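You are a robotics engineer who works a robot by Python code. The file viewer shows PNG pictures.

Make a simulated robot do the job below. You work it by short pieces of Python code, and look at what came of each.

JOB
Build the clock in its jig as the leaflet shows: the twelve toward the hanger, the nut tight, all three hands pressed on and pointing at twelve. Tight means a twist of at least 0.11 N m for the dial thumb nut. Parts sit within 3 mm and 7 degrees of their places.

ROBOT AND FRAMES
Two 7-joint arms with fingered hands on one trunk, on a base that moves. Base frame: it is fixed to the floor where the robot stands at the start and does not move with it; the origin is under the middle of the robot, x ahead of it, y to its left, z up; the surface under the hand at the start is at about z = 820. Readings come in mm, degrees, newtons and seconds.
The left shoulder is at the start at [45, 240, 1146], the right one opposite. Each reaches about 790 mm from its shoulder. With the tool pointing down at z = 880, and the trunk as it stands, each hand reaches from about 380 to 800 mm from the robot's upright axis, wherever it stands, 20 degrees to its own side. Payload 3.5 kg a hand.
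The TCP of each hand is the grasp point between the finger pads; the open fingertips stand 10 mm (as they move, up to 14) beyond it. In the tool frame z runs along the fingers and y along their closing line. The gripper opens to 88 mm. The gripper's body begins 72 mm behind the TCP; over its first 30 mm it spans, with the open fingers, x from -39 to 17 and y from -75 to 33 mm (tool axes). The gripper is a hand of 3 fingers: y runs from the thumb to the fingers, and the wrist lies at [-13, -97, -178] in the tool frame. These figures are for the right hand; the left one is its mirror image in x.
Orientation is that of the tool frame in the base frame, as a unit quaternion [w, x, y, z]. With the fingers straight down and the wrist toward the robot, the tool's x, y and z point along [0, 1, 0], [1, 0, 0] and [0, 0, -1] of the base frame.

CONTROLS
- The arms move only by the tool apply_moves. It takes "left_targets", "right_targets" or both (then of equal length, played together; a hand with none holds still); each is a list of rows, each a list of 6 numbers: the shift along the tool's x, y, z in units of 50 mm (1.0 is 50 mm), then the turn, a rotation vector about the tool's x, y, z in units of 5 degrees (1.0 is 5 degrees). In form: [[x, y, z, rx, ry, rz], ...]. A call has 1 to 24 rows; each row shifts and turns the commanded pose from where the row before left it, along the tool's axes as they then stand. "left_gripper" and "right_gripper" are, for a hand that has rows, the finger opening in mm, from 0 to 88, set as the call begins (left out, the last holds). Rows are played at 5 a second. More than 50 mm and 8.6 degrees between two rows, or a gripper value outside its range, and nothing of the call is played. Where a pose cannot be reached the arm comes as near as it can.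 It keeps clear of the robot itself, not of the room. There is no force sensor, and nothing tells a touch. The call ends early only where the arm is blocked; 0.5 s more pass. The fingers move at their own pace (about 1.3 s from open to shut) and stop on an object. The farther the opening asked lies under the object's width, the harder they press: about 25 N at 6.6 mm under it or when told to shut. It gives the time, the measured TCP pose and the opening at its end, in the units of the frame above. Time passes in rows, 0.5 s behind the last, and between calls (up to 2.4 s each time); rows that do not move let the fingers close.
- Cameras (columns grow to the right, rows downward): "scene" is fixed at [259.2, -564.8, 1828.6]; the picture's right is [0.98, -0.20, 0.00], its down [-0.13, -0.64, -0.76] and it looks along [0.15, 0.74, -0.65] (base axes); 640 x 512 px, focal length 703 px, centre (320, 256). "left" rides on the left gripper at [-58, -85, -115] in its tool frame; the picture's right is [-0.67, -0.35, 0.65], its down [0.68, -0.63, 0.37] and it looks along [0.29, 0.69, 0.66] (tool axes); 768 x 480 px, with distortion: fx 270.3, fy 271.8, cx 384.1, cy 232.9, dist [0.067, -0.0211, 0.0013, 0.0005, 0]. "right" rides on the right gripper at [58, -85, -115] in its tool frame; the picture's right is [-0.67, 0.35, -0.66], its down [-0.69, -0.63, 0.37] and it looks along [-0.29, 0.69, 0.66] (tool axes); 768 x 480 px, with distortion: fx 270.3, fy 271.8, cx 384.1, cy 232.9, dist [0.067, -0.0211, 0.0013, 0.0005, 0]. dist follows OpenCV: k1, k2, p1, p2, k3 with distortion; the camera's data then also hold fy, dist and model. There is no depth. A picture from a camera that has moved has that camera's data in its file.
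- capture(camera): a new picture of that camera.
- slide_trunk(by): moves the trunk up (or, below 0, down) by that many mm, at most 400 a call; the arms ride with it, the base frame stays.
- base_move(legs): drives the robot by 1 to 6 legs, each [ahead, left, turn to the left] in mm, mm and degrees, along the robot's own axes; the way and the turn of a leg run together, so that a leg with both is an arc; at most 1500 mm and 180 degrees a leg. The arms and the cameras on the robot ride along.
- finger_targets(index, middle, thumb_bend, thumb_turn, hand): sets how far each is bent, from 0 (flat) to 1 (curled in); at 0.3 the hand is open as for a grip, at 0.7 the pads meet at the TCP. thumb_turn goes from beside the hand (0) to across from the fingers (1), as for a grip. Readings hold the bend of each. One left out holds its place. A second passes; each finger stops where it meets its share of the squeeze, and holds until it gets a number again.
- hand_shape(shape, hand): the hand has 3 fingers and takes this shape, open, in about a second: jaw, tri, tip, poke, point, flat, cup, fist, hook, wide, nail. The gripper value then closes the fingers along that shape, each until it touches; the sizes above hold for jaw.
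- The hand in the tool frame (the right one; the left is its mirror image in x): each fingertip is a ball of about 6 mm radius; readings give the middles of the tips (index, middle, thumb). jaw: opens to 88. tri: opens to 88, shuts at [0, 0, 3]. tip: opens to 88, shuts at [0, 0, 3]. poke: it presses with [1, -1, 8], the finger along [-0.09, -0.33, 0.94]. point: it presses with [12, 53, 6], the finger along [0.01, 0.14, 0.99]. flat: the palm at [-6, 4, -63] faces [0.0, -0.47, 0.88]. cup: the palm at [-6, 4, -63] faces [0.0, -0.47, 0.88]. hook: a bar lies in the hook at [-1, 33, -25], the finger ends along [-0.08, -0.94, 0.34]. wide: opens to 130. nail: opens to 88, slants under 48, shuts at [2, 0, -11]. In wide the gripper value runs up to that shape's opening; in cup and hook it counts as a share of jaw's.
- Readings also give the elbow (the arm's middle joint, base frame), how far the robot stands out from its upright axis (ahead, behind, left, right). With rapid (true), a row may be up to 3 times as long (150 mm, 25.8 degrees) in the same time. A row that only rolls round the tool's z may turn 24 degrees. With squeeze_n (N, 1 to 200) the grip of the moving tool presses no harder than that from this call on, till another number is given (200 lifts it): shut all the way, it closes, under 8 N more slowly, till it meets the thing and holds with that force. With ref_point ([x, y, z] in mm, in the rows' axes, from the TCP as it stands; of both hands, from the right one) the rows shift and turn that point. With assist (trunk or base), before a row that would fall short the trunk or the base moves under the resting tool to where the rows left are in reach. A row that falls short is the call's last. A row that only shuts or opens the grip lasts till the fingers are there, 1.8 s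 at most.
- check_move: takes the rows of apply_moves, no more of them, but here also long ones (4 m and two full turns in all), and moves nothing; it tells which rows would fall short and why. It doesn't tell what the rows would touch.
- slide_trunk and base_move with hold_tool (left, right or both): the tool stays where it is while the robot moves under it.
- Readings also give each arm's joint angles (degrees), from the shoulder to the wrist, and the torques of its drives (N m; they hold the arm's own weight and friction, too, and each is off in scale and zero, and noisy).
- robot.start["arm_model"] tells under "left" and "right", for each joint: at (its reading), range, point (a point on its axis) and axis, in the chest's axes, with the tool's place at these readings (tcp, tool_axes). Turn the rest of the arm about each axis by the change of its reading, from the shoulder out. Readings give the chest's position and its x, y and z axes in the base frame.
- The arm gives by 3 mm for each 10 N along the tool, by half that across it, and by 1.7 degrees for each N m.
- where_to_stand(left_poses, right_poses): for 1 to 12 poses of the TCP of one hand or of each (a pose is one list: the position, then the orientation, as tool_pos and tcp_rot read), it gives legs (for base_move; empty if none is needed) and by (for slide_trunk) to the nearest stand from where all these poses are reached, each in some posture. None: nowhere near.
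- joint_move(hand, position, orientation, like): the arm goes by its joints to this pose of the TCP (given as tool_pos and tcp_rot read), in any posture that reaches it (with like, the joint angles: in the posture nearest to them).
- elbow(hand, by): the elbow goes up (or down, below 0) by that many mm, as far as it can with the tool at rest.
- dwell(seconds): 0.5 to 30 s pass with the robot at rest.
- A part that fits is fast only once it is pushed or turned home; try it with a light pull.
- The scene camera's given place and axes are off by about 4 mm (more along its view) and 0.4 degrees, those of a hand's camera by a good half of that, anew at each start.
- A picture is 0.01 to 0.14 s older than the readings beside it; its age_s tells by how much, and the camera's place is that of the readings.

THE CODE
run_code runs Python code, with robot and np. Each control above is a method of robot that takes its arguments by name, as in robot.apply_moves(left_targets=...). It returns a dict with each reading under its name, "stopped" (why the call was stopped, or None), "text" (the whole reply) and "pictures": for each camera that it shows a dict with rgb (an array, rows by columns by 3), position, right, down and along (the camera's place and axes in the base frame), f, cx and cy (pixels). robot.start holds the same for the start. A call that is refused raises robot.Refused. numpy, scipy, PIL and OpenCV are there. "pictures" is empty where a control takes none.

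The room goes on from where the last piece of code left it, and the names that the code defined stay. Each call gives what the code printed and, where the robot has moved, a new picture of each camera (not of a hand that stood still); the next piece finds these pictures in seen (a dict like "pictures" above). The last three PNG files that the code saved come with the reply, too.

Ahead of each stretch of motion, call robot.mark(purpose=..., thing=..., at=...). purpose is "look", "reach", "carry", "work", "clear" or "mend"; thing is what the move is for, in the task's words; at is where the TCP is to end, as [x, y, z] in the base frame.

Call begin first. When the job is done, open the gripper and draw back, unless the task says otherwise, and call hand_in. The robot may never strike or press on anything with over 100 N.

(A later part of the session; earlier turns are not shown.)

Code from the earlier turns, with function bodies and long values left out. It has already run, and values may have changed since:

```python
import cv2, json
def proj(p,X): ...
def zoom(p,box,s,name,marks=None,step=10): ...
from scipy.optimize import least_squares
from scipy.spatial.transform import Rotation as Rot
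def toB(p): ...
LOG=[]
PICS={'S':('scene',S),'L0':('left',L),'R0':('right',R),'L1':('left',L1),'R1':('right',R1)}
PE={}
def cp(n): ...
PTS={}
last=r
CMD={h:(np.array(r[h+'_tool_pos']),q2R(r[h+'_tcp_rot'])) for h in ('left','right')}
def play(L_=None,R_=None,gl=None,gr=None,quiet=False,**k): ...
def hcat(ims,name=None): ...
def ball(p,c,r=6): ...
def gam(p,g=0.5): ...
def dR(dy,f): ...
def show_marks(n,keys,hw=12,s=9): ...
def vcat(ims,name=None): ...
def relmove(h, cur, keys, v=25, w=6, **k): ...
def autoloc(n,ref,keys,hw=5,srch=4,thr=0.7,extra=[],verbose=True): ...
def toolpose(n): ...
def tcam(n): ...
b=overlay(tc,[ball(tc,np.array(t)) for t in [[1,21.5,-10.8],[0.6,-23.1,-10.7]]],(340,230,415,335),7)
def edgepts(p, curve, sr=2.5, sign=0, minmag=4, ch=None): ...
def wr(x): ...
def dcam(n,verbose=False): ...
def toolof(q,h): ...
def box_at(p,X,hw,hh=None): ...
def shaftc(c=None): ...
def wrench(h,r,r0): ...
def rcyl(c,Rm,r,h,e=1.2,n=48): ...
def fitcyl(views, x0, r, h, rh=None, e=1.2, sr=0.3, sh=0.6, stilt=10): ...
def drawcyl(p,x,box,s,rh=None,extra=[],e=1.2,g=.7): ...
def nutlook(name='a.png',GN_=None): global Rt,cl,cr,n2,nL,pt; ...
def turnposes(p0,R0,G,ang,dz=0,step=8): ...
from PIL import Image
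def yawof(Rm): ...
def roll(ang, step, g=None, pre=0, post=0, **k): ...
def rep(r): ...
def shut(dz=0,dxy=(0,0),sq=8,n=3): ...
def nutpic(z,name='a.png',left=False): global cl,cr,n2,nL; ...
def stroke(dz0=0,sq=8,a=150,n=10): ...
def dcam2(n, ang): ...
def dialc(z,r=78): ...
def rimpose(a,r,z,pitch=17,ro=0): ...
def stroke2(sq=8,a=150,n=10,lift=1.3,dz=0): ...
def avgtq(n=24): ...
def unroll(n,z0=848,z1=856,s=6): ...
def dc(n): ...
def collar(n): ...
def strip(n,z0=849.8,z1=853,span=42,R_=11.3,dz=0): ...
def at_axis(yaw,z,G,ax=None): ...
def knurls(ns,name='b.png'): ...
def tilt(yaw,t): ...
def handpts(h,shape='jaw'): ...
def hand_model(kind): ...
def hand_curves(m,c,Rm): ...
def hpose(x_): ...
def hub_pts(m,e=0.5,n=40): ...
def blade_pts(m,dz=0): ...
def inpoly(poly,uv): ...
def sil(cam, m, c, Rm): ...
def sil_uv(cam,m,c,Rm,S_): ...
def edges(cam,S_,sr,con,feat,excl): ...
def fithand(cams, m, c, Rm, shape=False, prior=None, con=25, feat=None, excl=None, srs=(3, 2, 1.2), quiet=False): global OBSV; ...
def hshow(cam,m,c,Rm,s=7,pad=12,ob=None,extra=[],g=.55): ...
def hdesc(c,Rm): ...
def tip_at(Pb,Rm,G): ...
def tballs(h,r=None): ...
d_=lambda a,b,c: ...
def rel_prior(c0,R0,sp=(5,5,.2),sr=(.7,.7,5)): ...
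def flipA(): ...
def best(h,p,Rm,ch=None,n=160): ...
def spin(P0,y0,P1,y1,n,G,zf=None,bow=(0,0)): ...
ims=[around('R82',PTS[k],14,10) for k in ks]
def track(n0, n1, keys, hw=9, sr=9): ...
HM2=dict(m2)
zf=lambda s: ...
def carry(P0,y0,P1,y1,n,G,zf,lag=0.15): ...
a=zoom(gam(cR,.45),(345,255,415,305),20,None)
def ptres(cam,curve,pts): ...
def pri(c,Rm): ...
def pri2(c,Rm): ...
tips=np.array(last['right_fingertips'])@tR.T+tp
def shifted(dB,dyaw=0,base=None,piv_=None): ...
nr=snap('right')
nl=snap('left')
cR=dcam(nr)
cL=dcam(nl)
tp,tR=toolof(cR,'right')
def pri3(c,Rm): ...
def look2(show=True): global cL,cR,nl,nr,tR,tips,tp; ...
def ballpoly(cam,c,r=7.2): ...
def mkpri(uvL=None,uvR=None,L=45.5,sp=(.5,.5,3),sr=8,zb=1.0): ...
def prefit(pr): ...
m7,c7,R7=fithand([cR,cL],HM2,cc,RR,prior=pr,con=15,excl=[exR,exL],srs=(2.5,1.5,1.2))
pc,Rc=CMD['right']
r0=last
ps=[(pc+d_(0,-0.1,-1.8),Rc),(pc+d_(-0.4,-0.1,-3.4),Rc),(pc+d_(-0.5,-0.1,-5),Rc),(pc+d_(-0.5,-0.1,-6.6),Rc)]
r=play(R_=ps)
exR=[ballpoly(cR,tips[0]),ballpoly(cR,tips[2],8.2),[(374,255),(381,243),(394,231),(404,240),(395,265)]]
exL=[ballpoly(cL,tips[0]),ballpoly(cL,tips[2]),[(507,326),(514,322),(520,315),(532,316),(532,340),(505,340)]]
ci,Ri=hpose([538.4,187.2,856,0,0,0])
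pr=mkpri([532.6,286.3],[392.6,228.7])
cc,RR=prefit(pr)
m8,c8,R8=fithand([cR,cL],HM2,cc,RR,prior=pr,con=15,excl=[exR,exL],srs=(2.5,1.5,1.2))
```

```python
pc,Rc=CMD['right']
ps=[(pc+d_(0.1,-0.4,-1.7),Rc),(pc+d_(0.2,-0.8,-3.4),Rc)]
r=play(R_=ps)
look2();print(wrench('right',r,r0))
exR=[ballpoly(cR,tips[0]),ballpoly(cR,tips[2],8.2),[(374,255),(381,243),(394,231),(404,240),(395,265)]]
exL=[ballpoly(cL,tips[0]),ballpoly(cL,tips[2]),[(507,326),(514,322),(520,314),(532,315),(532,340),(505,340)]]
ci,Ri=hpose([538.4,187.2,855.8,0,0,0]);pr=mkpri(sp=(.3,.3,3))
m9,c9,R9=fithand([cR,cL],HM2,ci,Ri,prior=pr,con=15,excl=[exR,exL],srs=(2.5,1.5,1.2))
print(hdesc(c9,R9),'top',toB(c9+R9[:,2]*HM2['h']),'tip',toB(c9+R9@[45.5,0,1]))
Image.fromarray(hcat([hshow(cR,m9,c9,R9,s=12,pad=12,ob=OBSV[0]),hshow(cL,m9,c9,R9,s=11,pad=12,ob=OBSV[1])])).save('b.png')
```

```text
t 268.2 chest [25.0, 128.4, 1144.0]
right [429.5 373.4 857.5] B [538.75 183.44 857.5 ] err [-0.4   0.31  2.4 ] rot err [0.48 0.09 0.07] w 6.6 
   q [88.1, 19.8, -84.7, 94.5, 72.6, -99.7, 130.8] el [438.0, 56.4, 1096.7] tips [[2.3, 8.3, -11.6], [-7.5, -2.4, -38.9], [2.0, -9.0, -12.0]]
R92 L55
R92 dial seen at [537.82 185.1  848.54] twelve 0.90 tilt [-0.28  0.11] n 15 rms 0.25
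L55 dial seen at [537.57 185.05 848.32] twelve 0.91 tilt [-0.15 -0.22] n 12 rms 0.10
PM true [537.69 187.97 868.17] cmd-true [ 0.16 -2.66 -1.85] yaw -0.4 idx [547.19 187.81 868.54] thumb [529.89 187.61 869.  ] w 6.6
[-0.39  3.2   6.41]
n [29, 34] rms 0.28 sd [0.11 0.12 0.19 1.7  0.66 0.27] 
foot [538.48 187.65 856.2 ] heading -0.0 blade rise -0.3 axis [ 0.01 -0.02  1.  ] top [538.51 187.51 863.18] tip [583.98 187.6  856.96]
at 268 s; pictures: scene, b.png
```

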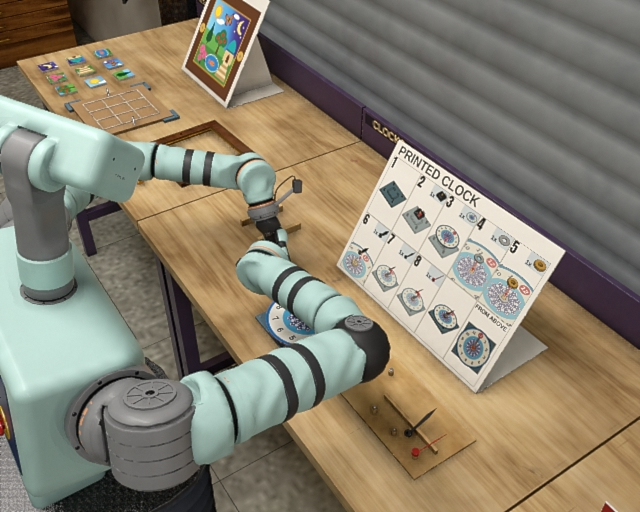

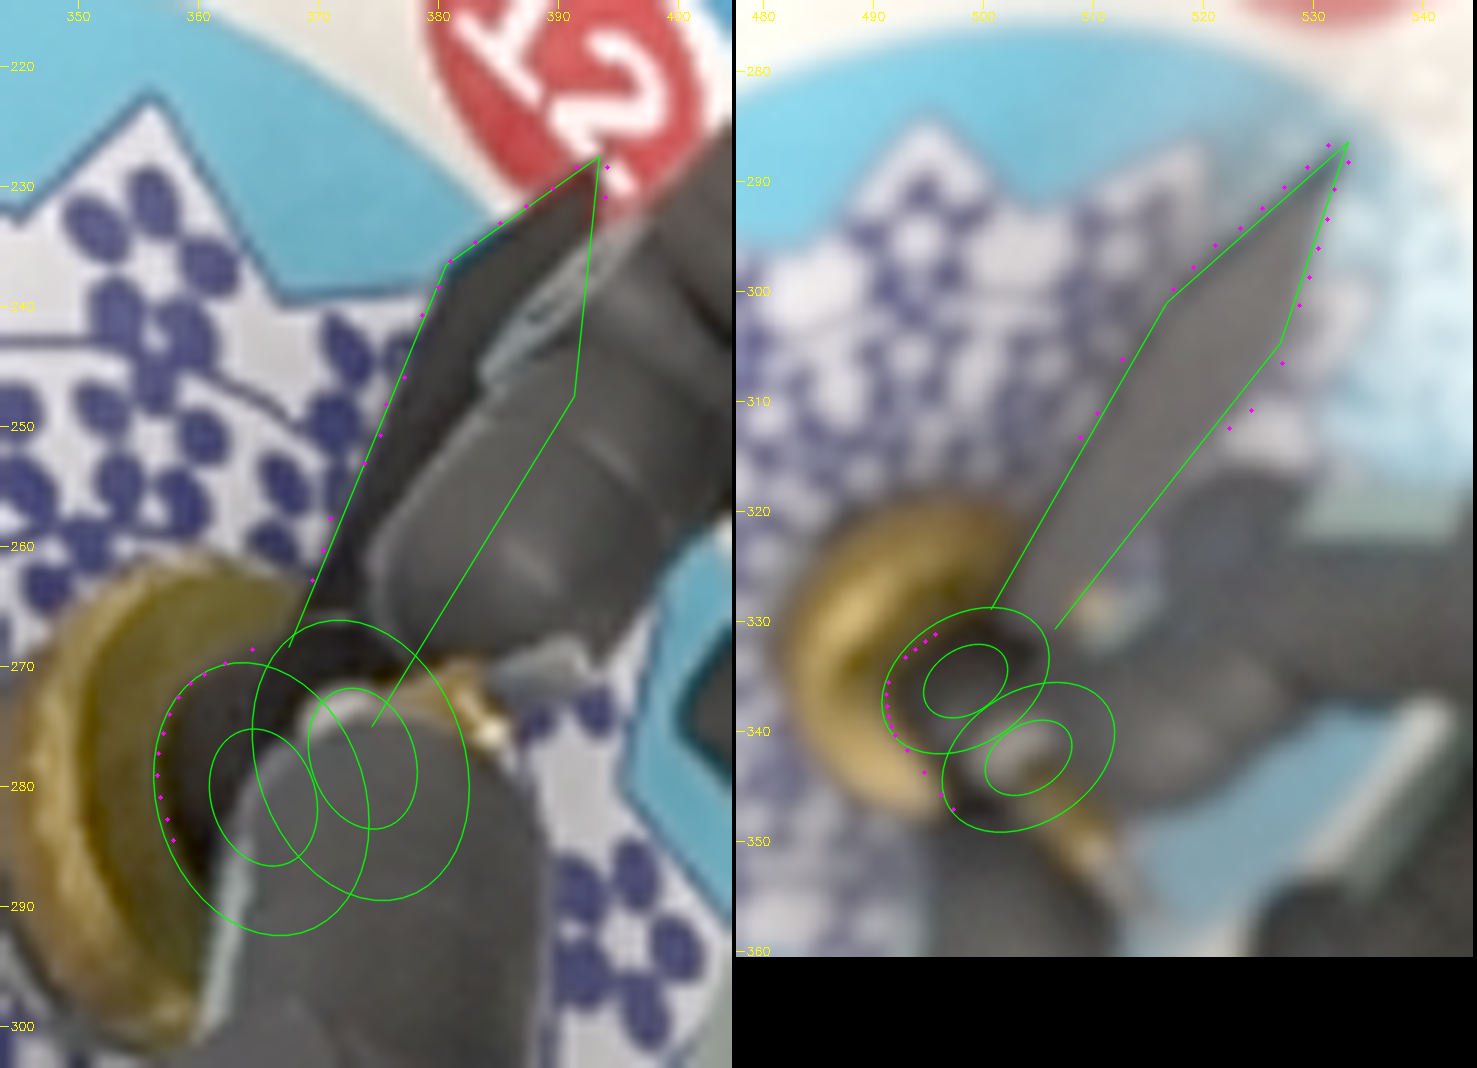

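```python
prev=None
for r in LOG:
    s_=(r.get('right_shape'),r.get('left_shape'))
    if s_!=prev or s_[0] in('tip','jaw','tri') and r['right_gripper_width']<30: print(r['t'],s_,r['right_gripper_width'],r['right_fingertips'],r.get('right_bend'))
    prev=s_
# which pictures show the minute hand large
for n,(h,p) in PICS.items():
    if h=='scene':continue
    c=cp(n);X=PTS['min hub'];d=X-c['position'];z=d@c['along']
    if z>10:
        uv=proj(c,X)[0]
        if 10<uv[0]<758 and 10<uv[1]<470 and np.linalg.norm(d)<260: print(n,uv.round(0),round(np.linalg.norm(d)),toB(-d).round(0),'PE' if n in PE else '')
```

```text
2.2 ('jaw', 'jaw') 87.7 [[5.4, 49.0, 2.7], [-9.1, 49.7, 2.7], [0.2, -49.9, 0.5]] [0.3, 0.3, 0.3, 0.97]
36.6 ('jaw', 'fingers') 87.7 [[5.4, 49.0, 2.7], [-9.1, 49.7, 2.7], [0.2, -49.9, 0.5]] [0.3, 0.3, 0.3, 0.97]
59.8 ('nail', 'fingers') 87.7 [[1.1, 48.8, 1.9], [-7.0, -1.4, -36.5], [0.2, -49.9, 0.5]] [0.3, 0.91, 0.33, 0.97]
81.8 ('tri', 'fingers') 80.0 [[6.4, 48.8, 3.6], [-7.3, 43.4, 4.0], [1.8, -48.9, 2.1]] [0.31, 0.36, 0.33, 0.97]
86.0 ('tri', 'fingers') 16.7 [[7.6, 14.2, 4.1], [-6.2, 12.8, 3.6], [0.0, -13.5, 1.8]] [0.63, 0.64, 0.62, 1.0]
87.0 ('tri', 'fingers') 11.2 [[8.4, 11.2, 3.0], [-8.8, 11.1, 2.1], [-1.3, -9.8, 2.1]] [0.66, 0.67, 0.66, 1.0]
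88.3 ('tri', 'fingers') 11.9 [[7.0, 11.3, 3.0], [-6.4, 10.6, 1.6], [-0.7, -10.7, 2.0]] [0.66, 0.66, 0.65, 1.0]
91.8 ('nail', 'fingers') 77.1 [[0.9, 48.8, 1.6], [-8.0, -3.3, -38.3], [0.0, -50.3, 1.2]] [0.32, 0.92, 0.34, 0.98]
200.2 ('tri', 'fingers') 78.7 [[7.5, 49.0, 2.1], [-8.0, 43.1, 4.4], [1.3, -49.8, 1.7]] [0.31, 0.35, 0.35, 0.98]
204.4 ('tri', 'fingers') 14.3 [[8.5, 14.0, 3.7], [-8.3, 11.0, 3.6], [0.1, -14.4, 2.2]] [0.62, 0.66, 0.62, 1.0]
205.9 ('tri', 'fingers') 12.9 [[8.1, 9.6, 2.0], [-8.1, 9.6, 2.8], [-6.5, -8.5, -0.4]] [0.68, 0.66, 0.64, 1.0]
212.5 ('nail', 'fingers') 86.1 [[0.4, 48.8, 2.2], [-8.1, -2.2, -37.1], [0.8, -49.0, 1.4]] [0.31, 0.91, 0.3, 0.98]
R5 [148. 357.] 212 [ -4. -20. 211.] PE
R6 [148. 357.] 212 [ -5. -20. 211.] PE
R7 [148. 357.] 212 [ -4. -20. 211.] PE
R8 [281. 255.] 242 [ -20. -116.  211.] PE
R9 [190. 444.] 177 [-43.   2. 172.] PE
R10 [190. 445.] 177 [-43.   3. 172.] PE
R11 [190. 445.] 178 [-43.   3. 172.] PE
R12 [190. 445.] 178 [-43.   3. 172.] PE
R13 [190. 445.] 178 [-43.   2. 172.] PE
R14 [190. 445.] 178 [-43.   3. 172.] PE
R16 [150. 426.] 131 [-18.   1. 129.] PE
R17 [151. 434.] 99 [-15.   2.  97.] PE
R18 [145. 440.] 99 [-14.   3.  97.] 
R19 [138. 428.] 128 [-15.   3. 127.] 
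R66 [418. 349.] 230 [-98. 138. 154.] PE
R67 [462. 340.] 199 [-97. 133. 111.] PE
R68 [498. 362.] 218 [-101.  164.  104.] 
R69 [379. 370.] 230 [-76. 209.  60.] PE
R70 [391. 299.] 241 [-128.  192.   67.] PE
R71 [402. 301.] 239 [-129.  193.   57.] 
R73 [399. 355.] 233 [-62. 219.  51.] PE
R74 [404. 359.] 232 [-60. 219.  45.] 
R75 [404. 359.] 231 [-60. 218.  45.] 
R76 [672. 324.] 184 [-97.  73. 139.] 
R77 [502. 350.] 217 [-83. 175.  99.] PE
R78 [335.  48.] 230 [ 87. 187. 102.] PE
R82 [348.  28.] 242 [ 91. 204.  92.] PE
R83 [349.  26.] 242 [ 92. 205.  91.] PE
R84 [336.  48.] 249 [ 92. 204. 109.]
at 268 s; pictures: none, as the robot has not moved
```

```python
Image.fromarray(zoom(gam(cp('L52'),.6),(440,270,768,480),5,None,step=20)).save('a.png')
Image.fromarray(zoom(gam(cp('L47'),.6),(540,300,720,470),7,None,step=20)).save('b.png')
Image.fromarray(zoom(gam(cp('R88'),.5),(320,160,540,390),6,None,step=20)).save('c.png')
```

```text
at 268 s; pictures: a.png, b.png, c.png
```

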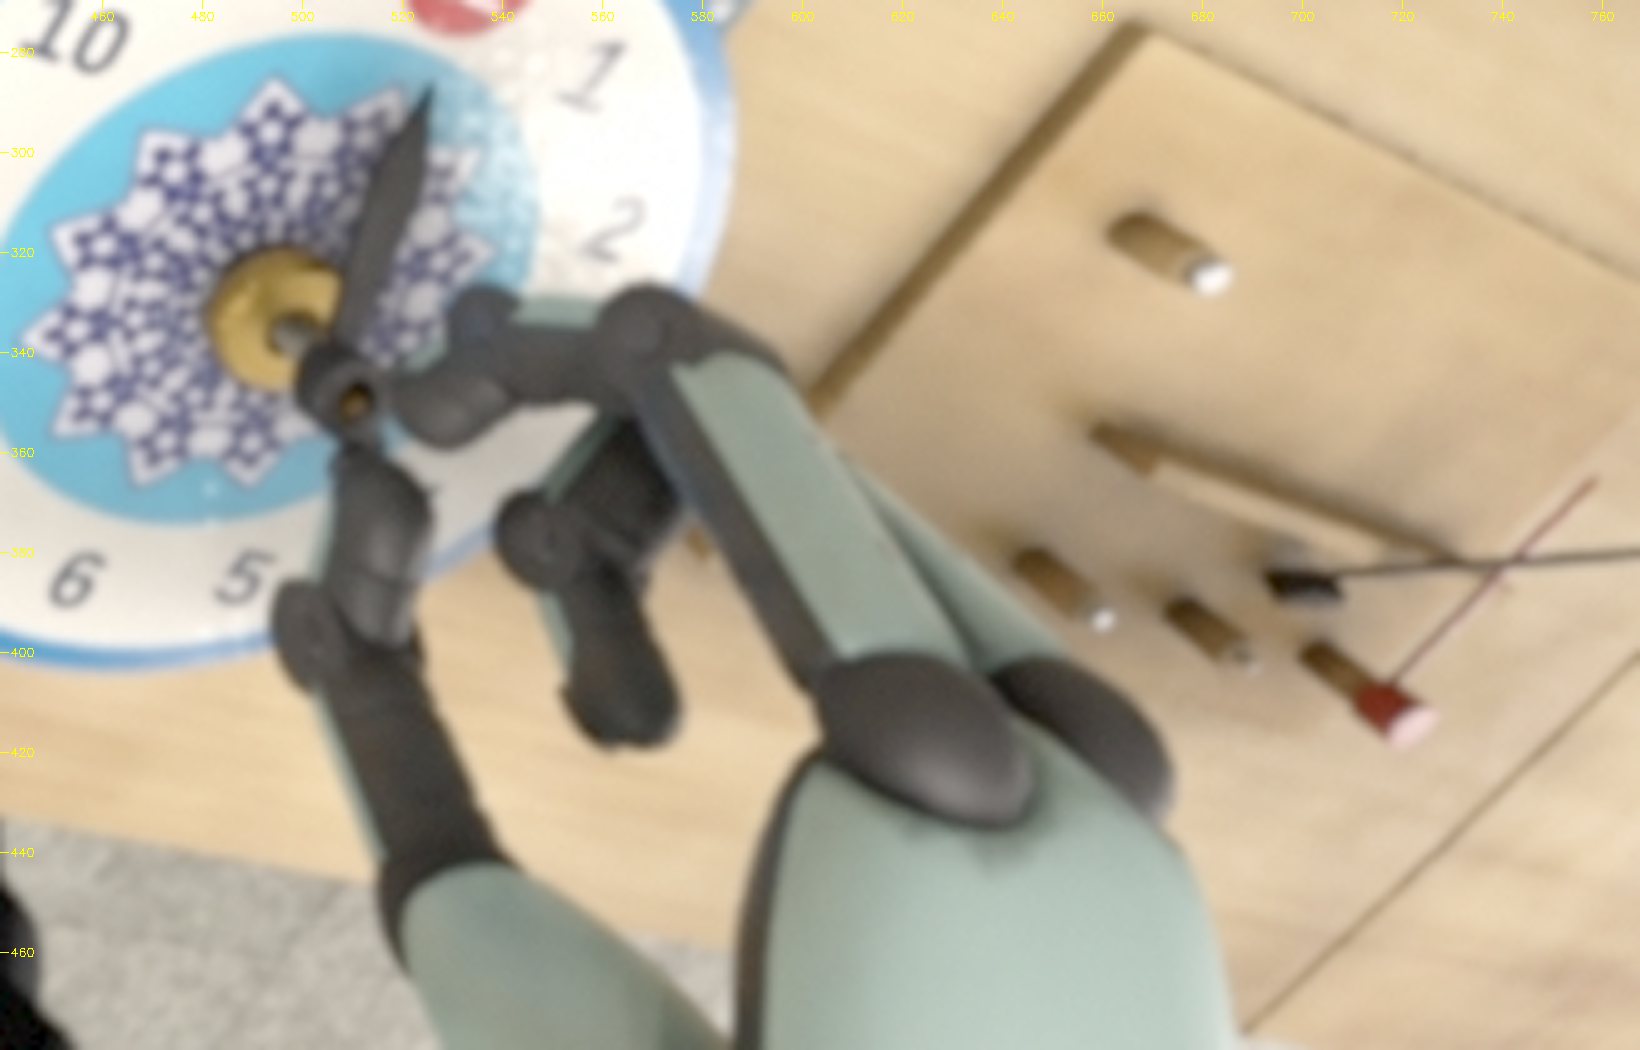

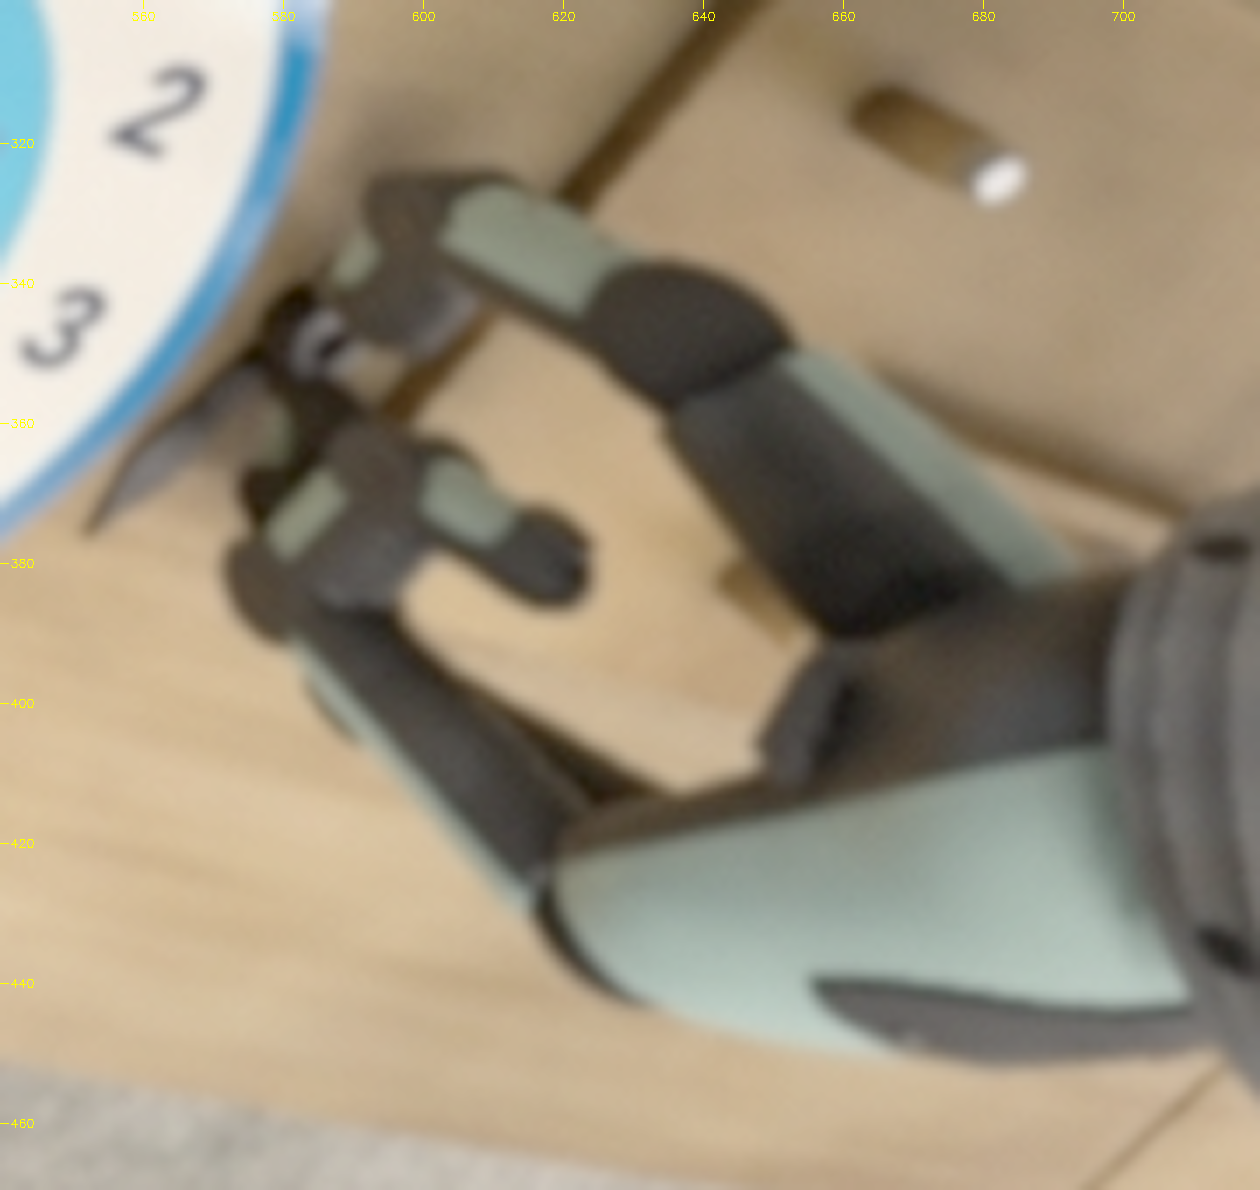

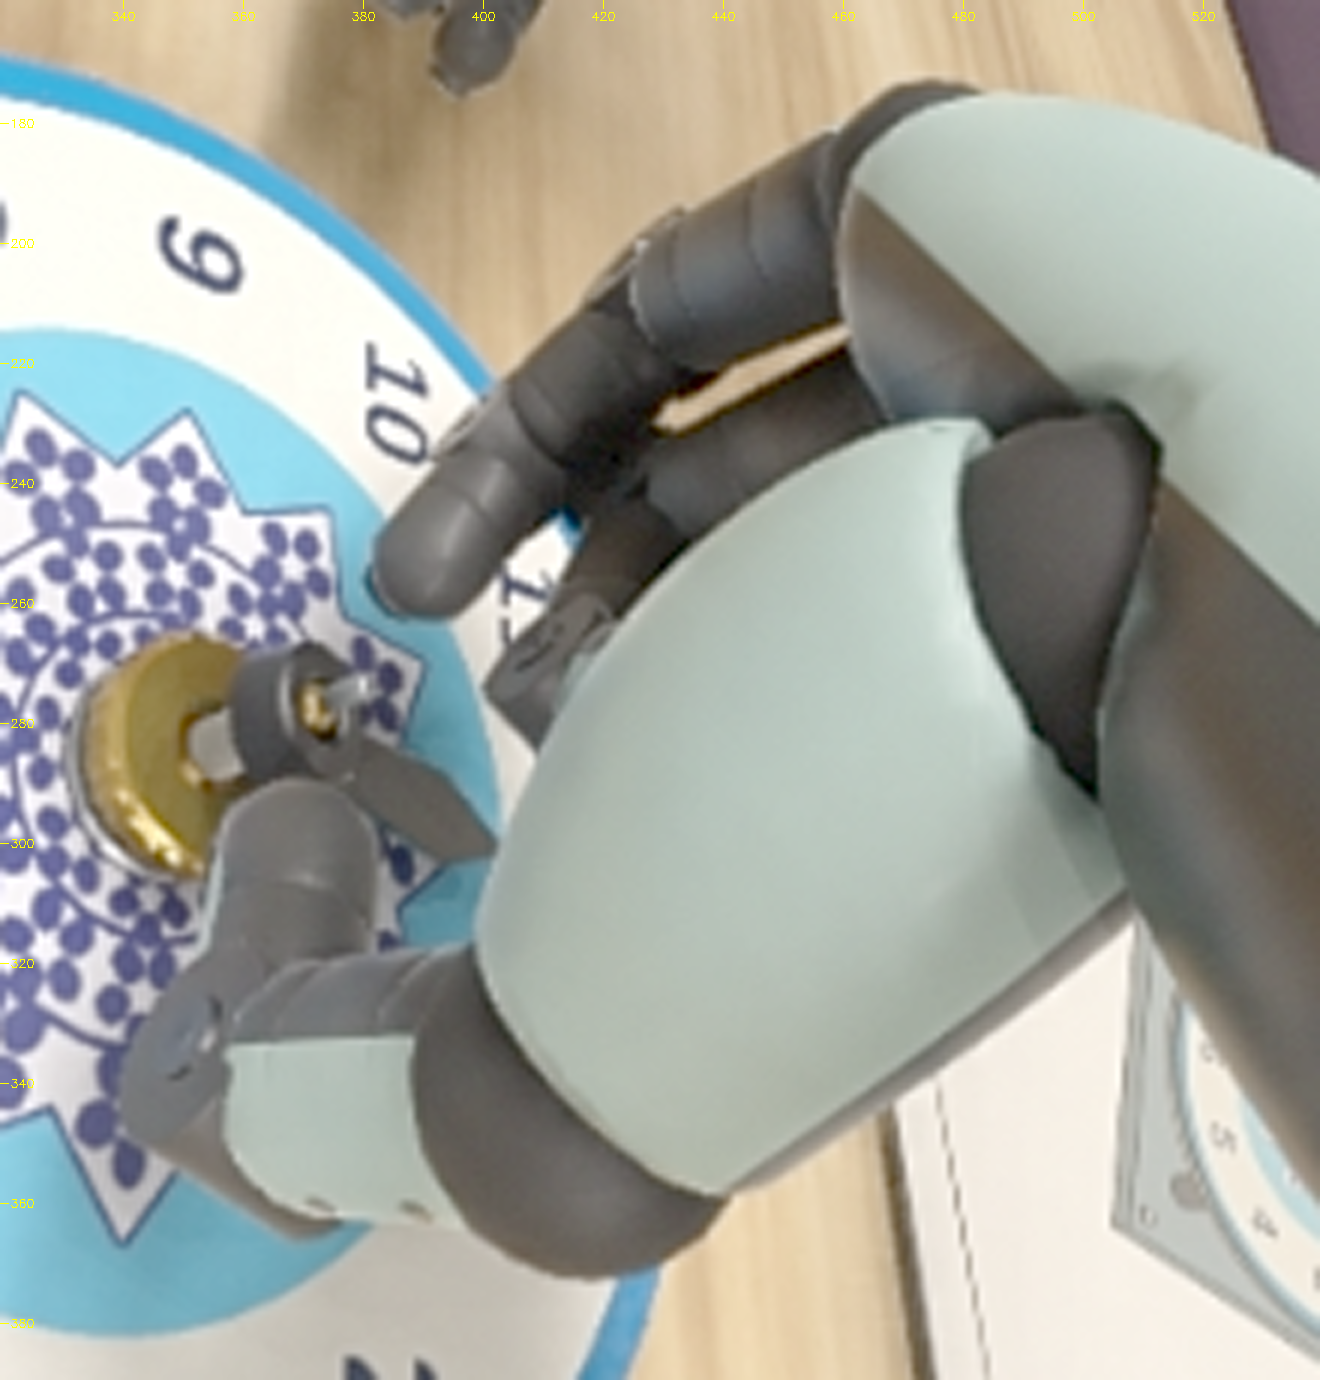

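```python
def rect(cam,p,Rm,x,yr=(-70,70),zr=(-70,15),s=7):
    ys=np.arange(yr[0],yr[1],1/s);zs=np.arange(zr[0],zr[1],1/s);Y,Z=np.meshgrid(ys,zs)
    P_=np.c_[0*Y.ravel()+x,Y.ravel(),Z.ravel()]@Rm.T+p;uv=proj(cam,P_).astype(np.float32).reshape(Y.shape+(2,))
    im=cv2.remap(gam(cam,.55)['rgb'],uv[...,0],uv[...,1],cv2.INTER_CUBIC)
    for y in range(yr[0],yr[1],10):
        c=int((y-yr[0])*s);cv2.line(im,(c,0),(c,im.shape[0]),(255,255,0) if y==0 else (120,160,255),1);cv2.putText(im,str(y),(c+2,12),0,.4,(255,255,0),1)
    for z in range(zr[0],zr[1],10):
        c=int((z-zr[0])*s);cv2.line(im,(0,c),(im.shape[1],c),(255,255,0) if z==0 else (120,160,255),1);cv2.putText(im,str(z),(2,c-2),0,.4,(255,255,0),1)
    return im
p89,R89=toolof(dcam('R89'),'right')
a=rect(dcam('L52'),p89,R89,3)
b=rect(tcam('R88'),np.zeros(3),np.eye(3),3)
Image.fromarray(vcat([a,b])).save('a.png')
ims=[]
for k in range(56,68):
    n='R%d'%k
    if n in PICS:
        im=cv2.resize(gam(cp(n),.6)['rgb'][150:400,280:560],None,fx=1.2,fy=1.2);cv2.putText(im,n,(5,20),0,.7,(255,0,0),2);ims.append(im)
Image.fromarray(vcat([hcat(ims[:4]),hcat(ims[4:8]),hcat(ims[8:])])).save('b.png')
```

```text
Traceback (most recent call last):
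  File "code199", line 10, in <module>
    p89,R89=toolof(dcam('R89'),'right')
                   ~~~~^^^^^^^
  File "code73", line 6, in dcam
    ms=dmatch(p,pose,srch=sr,s=4 if sr<2 else 3,thr=0.8);pose,e=dsolve([(p,ms)],pose)
  File "code52", line 8, in dmatch
    a=rect(DREF2,D0[0]+D0[1]@X,D0[1][:,0],D0[1][:,1],hw,s) if (D0[1]@X)@E1>-35 else rect(DREF,D0[0]+D0[1]@X,D0[1][:,0],D0[1][:,1],hw,s)
      ~~~~^^^^^^^^^^^^^^^^^^^^^^^^^^^^^^^^^^^^^^^^^^^^^^^^
  File "code199", line 2, in rect
    ys=np.arange(yr[0],yr[1],1/s);zs=np.arange(zr[0],zr[1],1/s);Y,Z=np.meshgrid(ys,zs)
                 ~~^^^
TypeError: 'int' object is not subscriptable
at 268 s; pictures: none, as the robot has not moved
```

```python
import linecache,ast
prof=rect
cands=[]
for k,v in linecache.cache.items():
    if isinstance(k,str) and k.startswith('code') and len(v)>=3:
        src=''.join(v[2])
        try: tr=ast.parse(src)
        except Exception: continue
        for nd in tr.body:
            if isinstance(nd,ast.FunctionDef) and nd.name=='rect': cands.append((int(k[4:]),ast.get_source_segment(src,nd)))
for k,s_ in sorted(cands): print(k,s_[:400])
```

```text
19 def rect(p,O,U,V,hw,s):
    n=int(2*hw*s);t=(np.arange(n)+.5)/s-hw;VV,UU=np.meshgrid(t,t,indexing='ij')
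    uv=proj(p,np.array(O)+UU.reshape(-1,1)*U+VV.reshape(-1,1)*V)
    if uv[:,0].min()<0 or uv[:,1].min()<0 or uv[:,0].max()>p['rgb'].shape[1]-1 or uv[:,1].max()>p['rgb'].shape[0]-1: return None
    g=p['rgb'].astype(np.float32).mean(2)
    return cv2.remap(g,uv[:,0].reshape(n,n).astype(np.float3
199 def rect(cam,p,Rm,x,yr=(-70,70),zr=(-70,15),s=7):
    ys=np.arange(yr[0],yr[1],1/s);zs=np.arange(zr[0],zr[1],1/s);Y,Z=np.meshgrid(ys,zs)
    P_=np.c_[0*Y.ravel()+x,Y.ravel(),Z.ravel()]@Rm.T+p;uv=proj(cam,P_).astype(np.float32).reshape(Y.shape+(2,))
    im=cv2.remap(gam(cam,.55)['rgb'],uv[...,0],uv[...,1],cv2.INTER_CUBIC)
    for y in range(yr[0],yr[1],10):
        c=int((y-yr[0])*s);cv2.line(im,(c
at 268 s; pictures: none, as the robot has not moved
```

```python
exec(dict(cands)[19])
p89,R89=toolof(dcam('R89'),'right')
a=prof(dcam('L52'),p89,R89,3)
b=prof(tcam('R88'),np.zeros(3),np.eye(3),3)
Image.fromarray(vcat([a,b])).save('a.png')
ims=[]
for k in range(56,68):
    n='R%d'%k
    if n in PICS:
        im=cv2.resize(gam(cp(n),.6)['rgb'][150:400,280:560],None,fx=1.2,fy=1.2);cv2.putText(im,n,(5,20),0,.7,(255,0,0),2);ims.append(im)
Image.fromarray(vcat([hcat(ims[:4]),hcat(ims[4:8]),hcat(ims[8:])])).save('b.png')
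```

```text
R89 dial seen at [538.51 185.19 848.09] twelve 0.97 tilt [-0.29  0.1 ] n 16 rms 0.14
L52 dial seen at [538.04 185.37 848.61] twelve 0.99 tilt [-0.04 -0.26] n 13 rms 0.13
at 268 s; pictures: a.png, b.png
```

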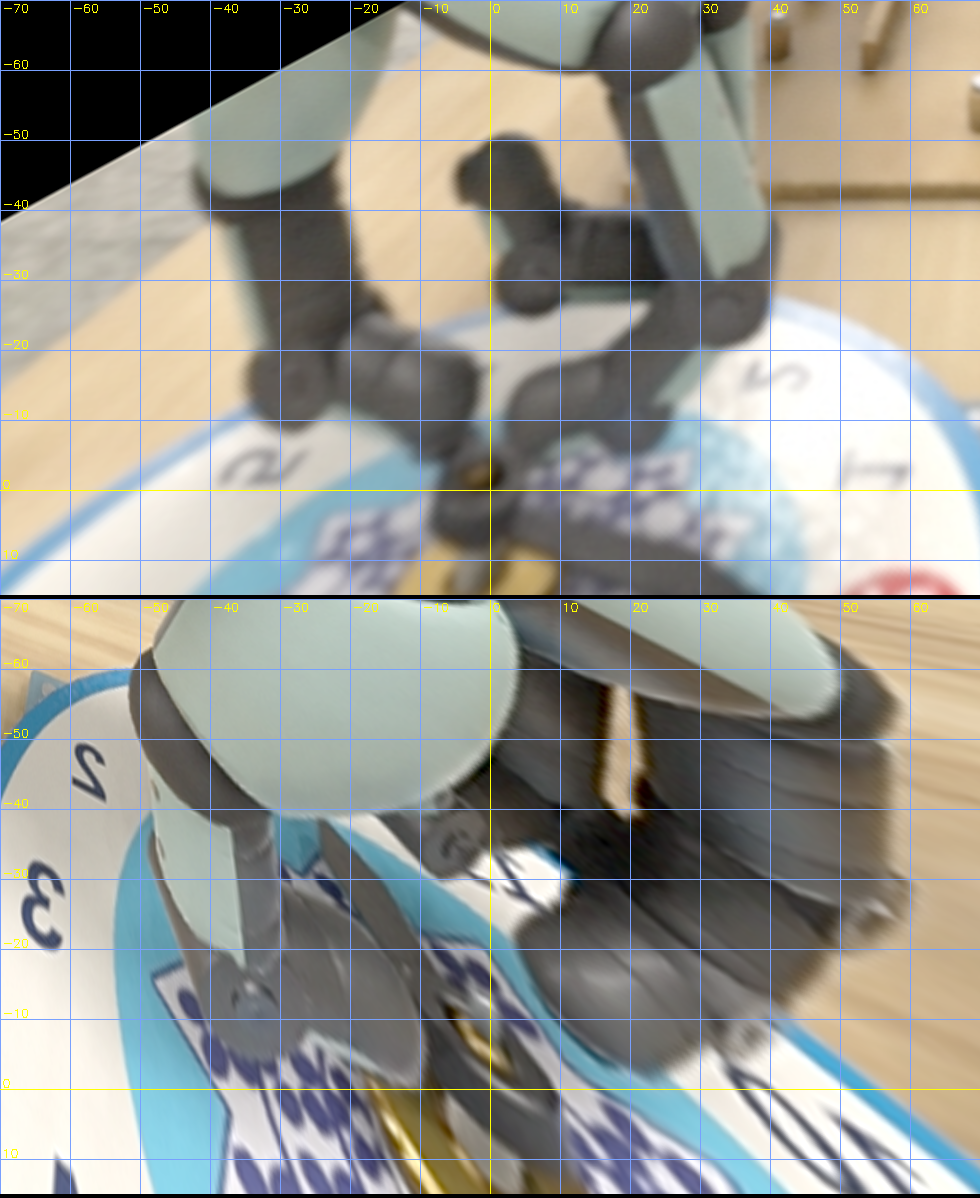

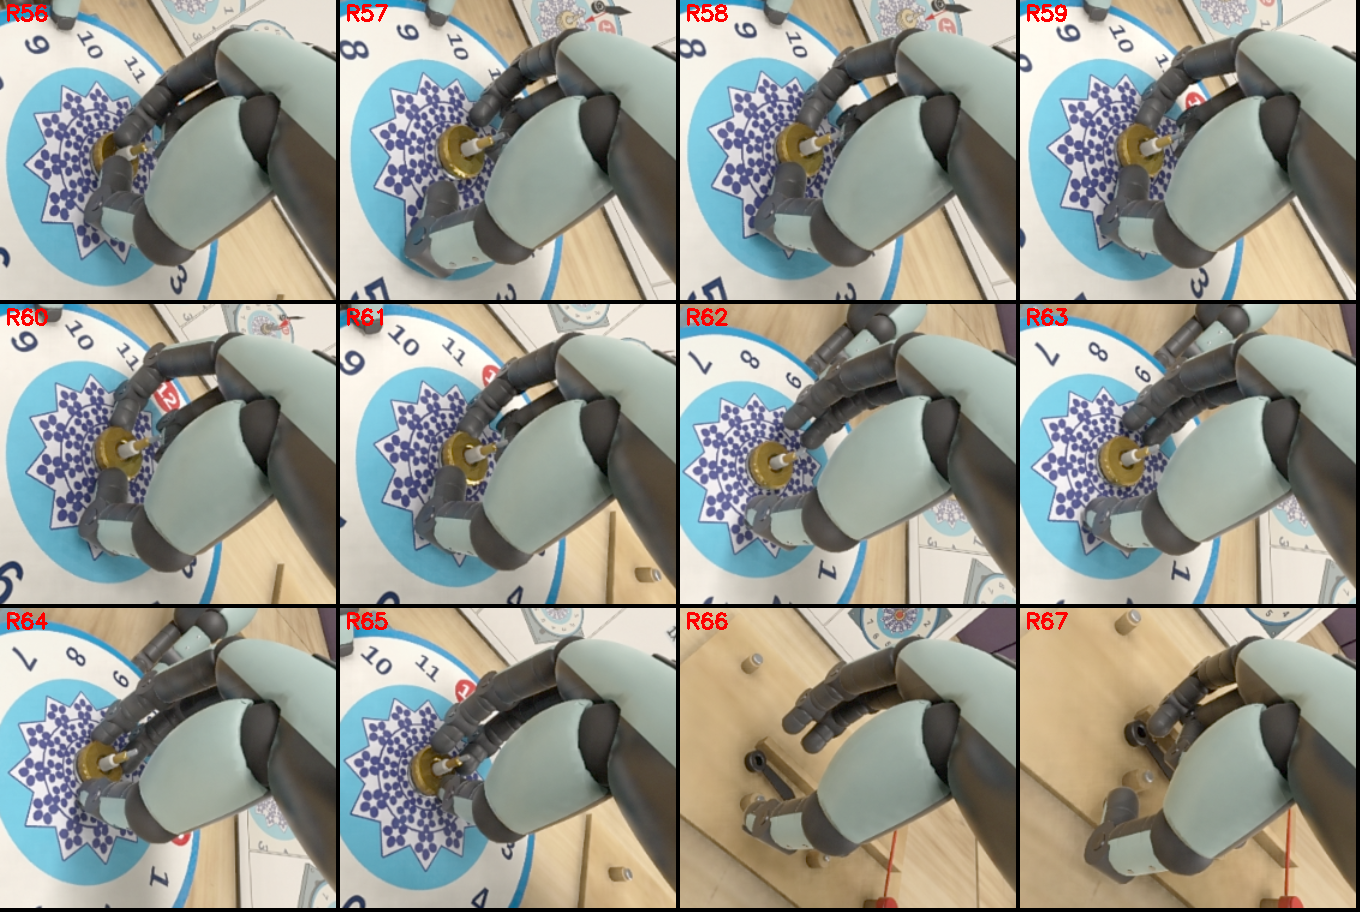

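```python
pc,Rc=CMD['right']
ps=[(pc+d_(0.2,0.1,-1.7),Rc),(pc+d_(0.4,0.2,-3.2),Rc)]
r=play(R_=ps)
look2();print(wrench('right',r,r0))
exR=[ballpoly(cR,tips[0]),ballpoly(cR,tips[2],8.2),[(374,255),(381,243),(394,229),(404,240),(395,265)]]
exL=[ballpoly(cL,tips[0]),ballpoly(cL,tips[2]),[(506,326),(513,321),(520,313),(532,314),(532,340),(505,340)]]
ci,Ri=hpose([538.4,187.2,855.8,0,0,0]);pr=mkpri(sp=(.3,.3,3))
m9,c9,R9=fithand([cR,cL],HM2,ci,Ri,prior=pr,con=15,excl=[exR,exL],srs=(2.5,1.5,1.2))
print(hdesc(c9,R9),'top',toB(c9+R9[:,2]*HM2['h']),'tip',toB(c9+R9@[45.5,0,1]))
Image.fromarray(hcat([zoom(gam(cp(n),.55),(475,280,540,360),9,None) for n in('L54','L55',nl)])).save('a.png')
Image.fromarray(hcat([zoom(gam(cp(n),.55),(338,222,403,310),9,None) for n in('R91','R92',nr)])).save('b.png')
```

```text
t 269.0 chest [23.1, 127.9, 1142.6]
right [428.2 372.5 856.7] B [537.2 183.1 856.7] err [-1.99 -0.93  4.8 ] rot err [ 0.03 -0.16 -0.18] w 6.7 
   q [88.0, 19.5, -84.7, 94.0, 72.6, -99.6, 130.5] el [438.6, 57.5, 1099.4] tips [[3.4, 5.9, -12.8], [-7.0, -3.2, -42.2], [1.9, -7.8, -12.9]]
R93 L56
R93 dial seen at [539.05 184.04 847.71] twelve 0.89 tilt [-0.38  0.01] n 15 rms 0.24
L56 dial seen at [537.72 184.91 848.3 ] twelve 0.87 tilt [-0.09 -0.12] n 13 rms 0.16
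PM true [537.79 187.55 866.95] cmd-true [ 0.48 -1.98 -3.83] yaw -0.4 idx [544.91 188.49 868.52] thumb [531.2  187.09 868.68] w 6.7
[-0.29  1.88 12.12]
n [18, 34] rms 0.28 sd [0.12 0.22 0.26 1.71 0.73 0.41] 
foot [538.41 187.19 855.88] heading 0.8 blade rise 0.6 axis [-0.01 -0.    1.  ] top [538.34 187.17 862.86] tip [583.9  187.8  857.35]
at 269 s; pictures: scene, a.png, b.png
```

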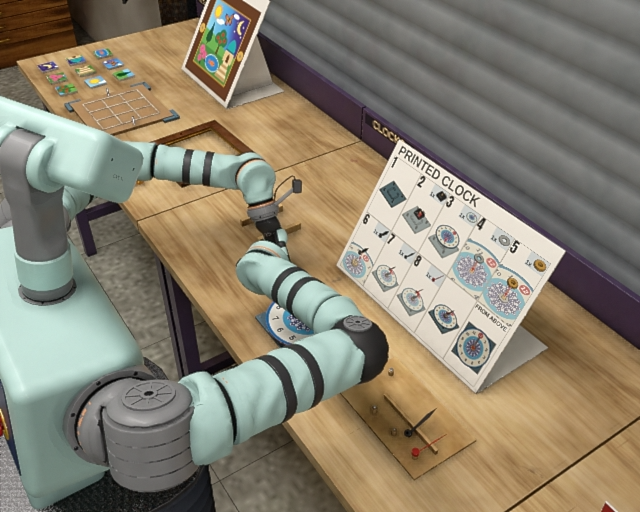

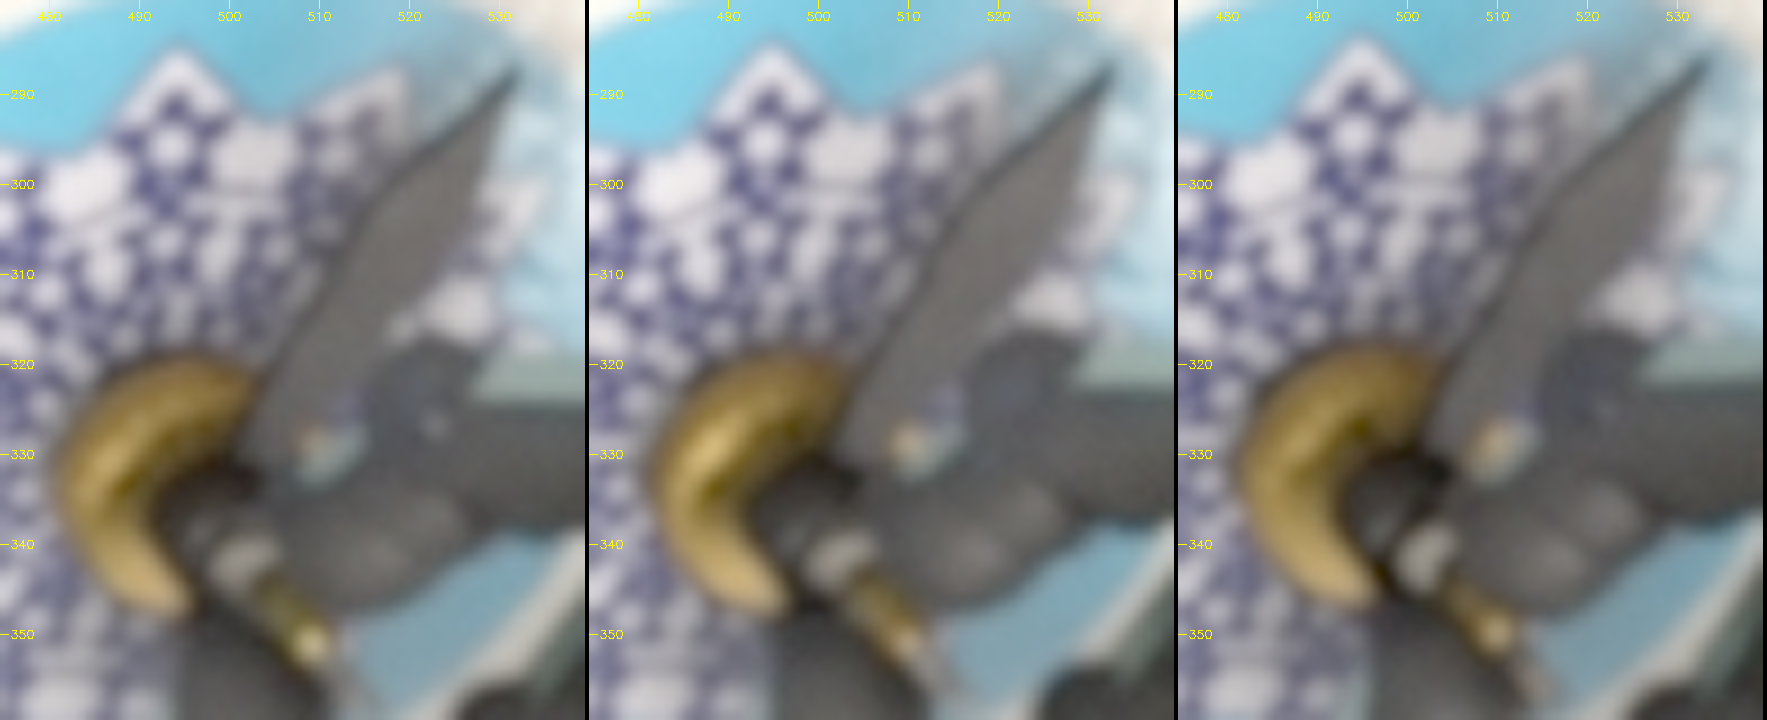

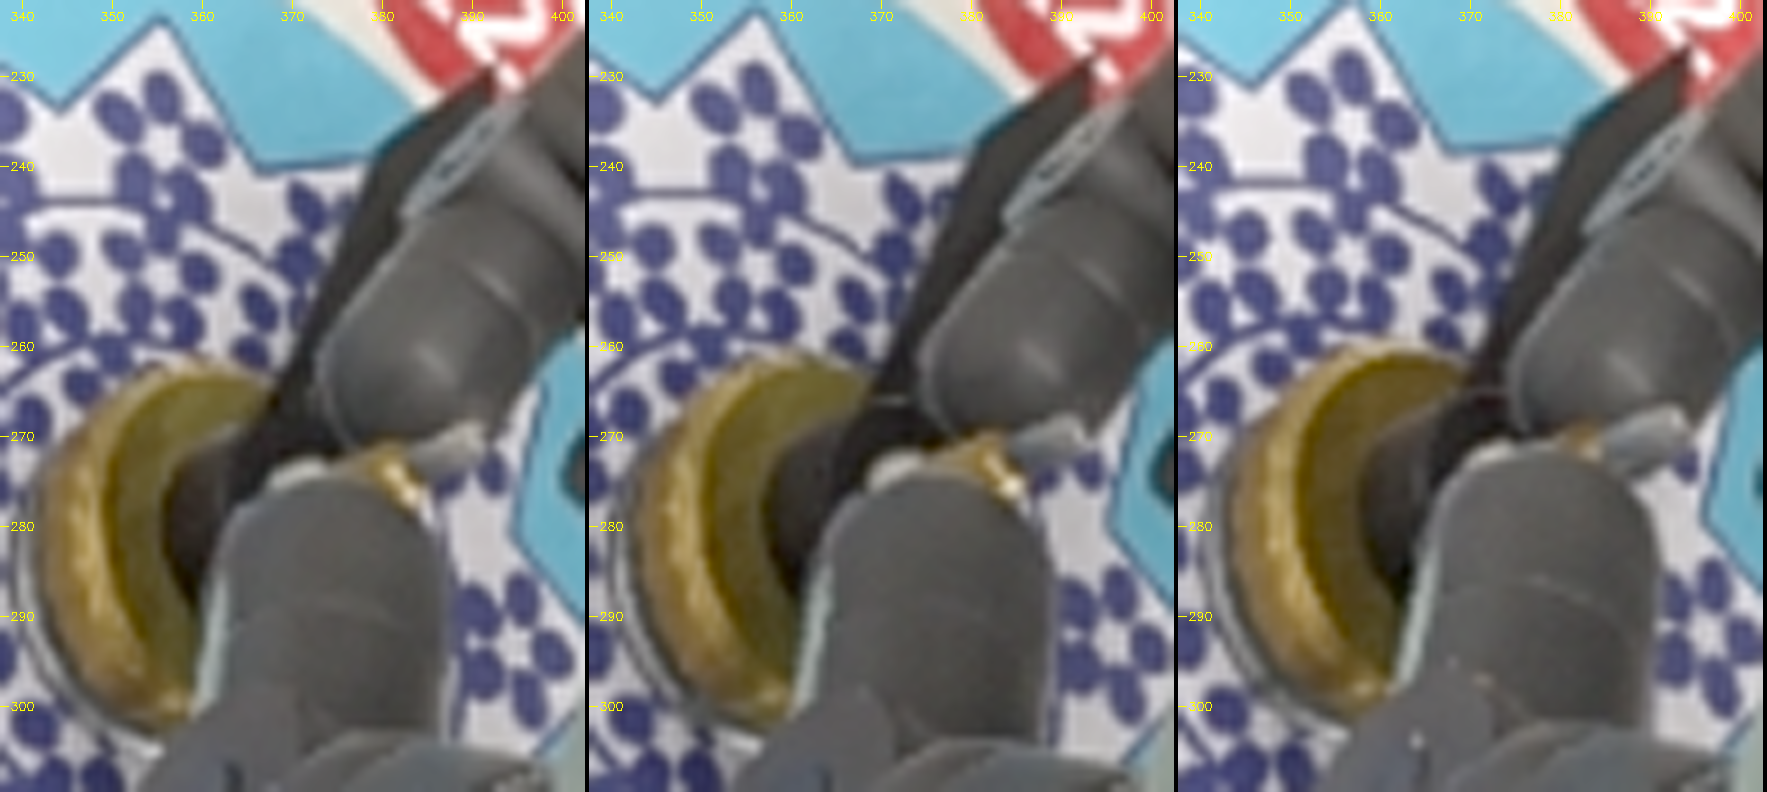

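```python
top=PTS['min hub'];tipp=PTS['min tip']
hd=np.degrees(np.arctan2(*(toB(tipp-top)[[1,0]])))
ci,Ri=hpose([0,0,0,hd,-33,0]);ci=top-Ri[:,2]*7
MM=dict(r=6.2,h=7.0,rh=2.2,bl=[(6.3,2.2),(46,3.5),(66,0)],zb=1.0,th=1.4)
print(hdesc(ci,Ri),(tipp-ci)@Ri)
cams=[cp(n) for n in('R17','R16','R9','R67','R82')]
Image.fromarray(hcat([hshow(c,MM,ci,Ri,s=4,pad=10) for c in cams[:3]])).save('a.png')
Image.fromarray(hcat([hshow(c,MM,ci,Ri,s=8,pad=10) for c in cams[3:]+[cp('R76')]])).save('b.png')
```

```text
foot [ 542.81 -124.05  829.47] heading -5.7 blade rise 33.0 axis [-0.54  0.05  0.84] [65.9  -0.    4.97]
at 269 s; pictures: b.png
```

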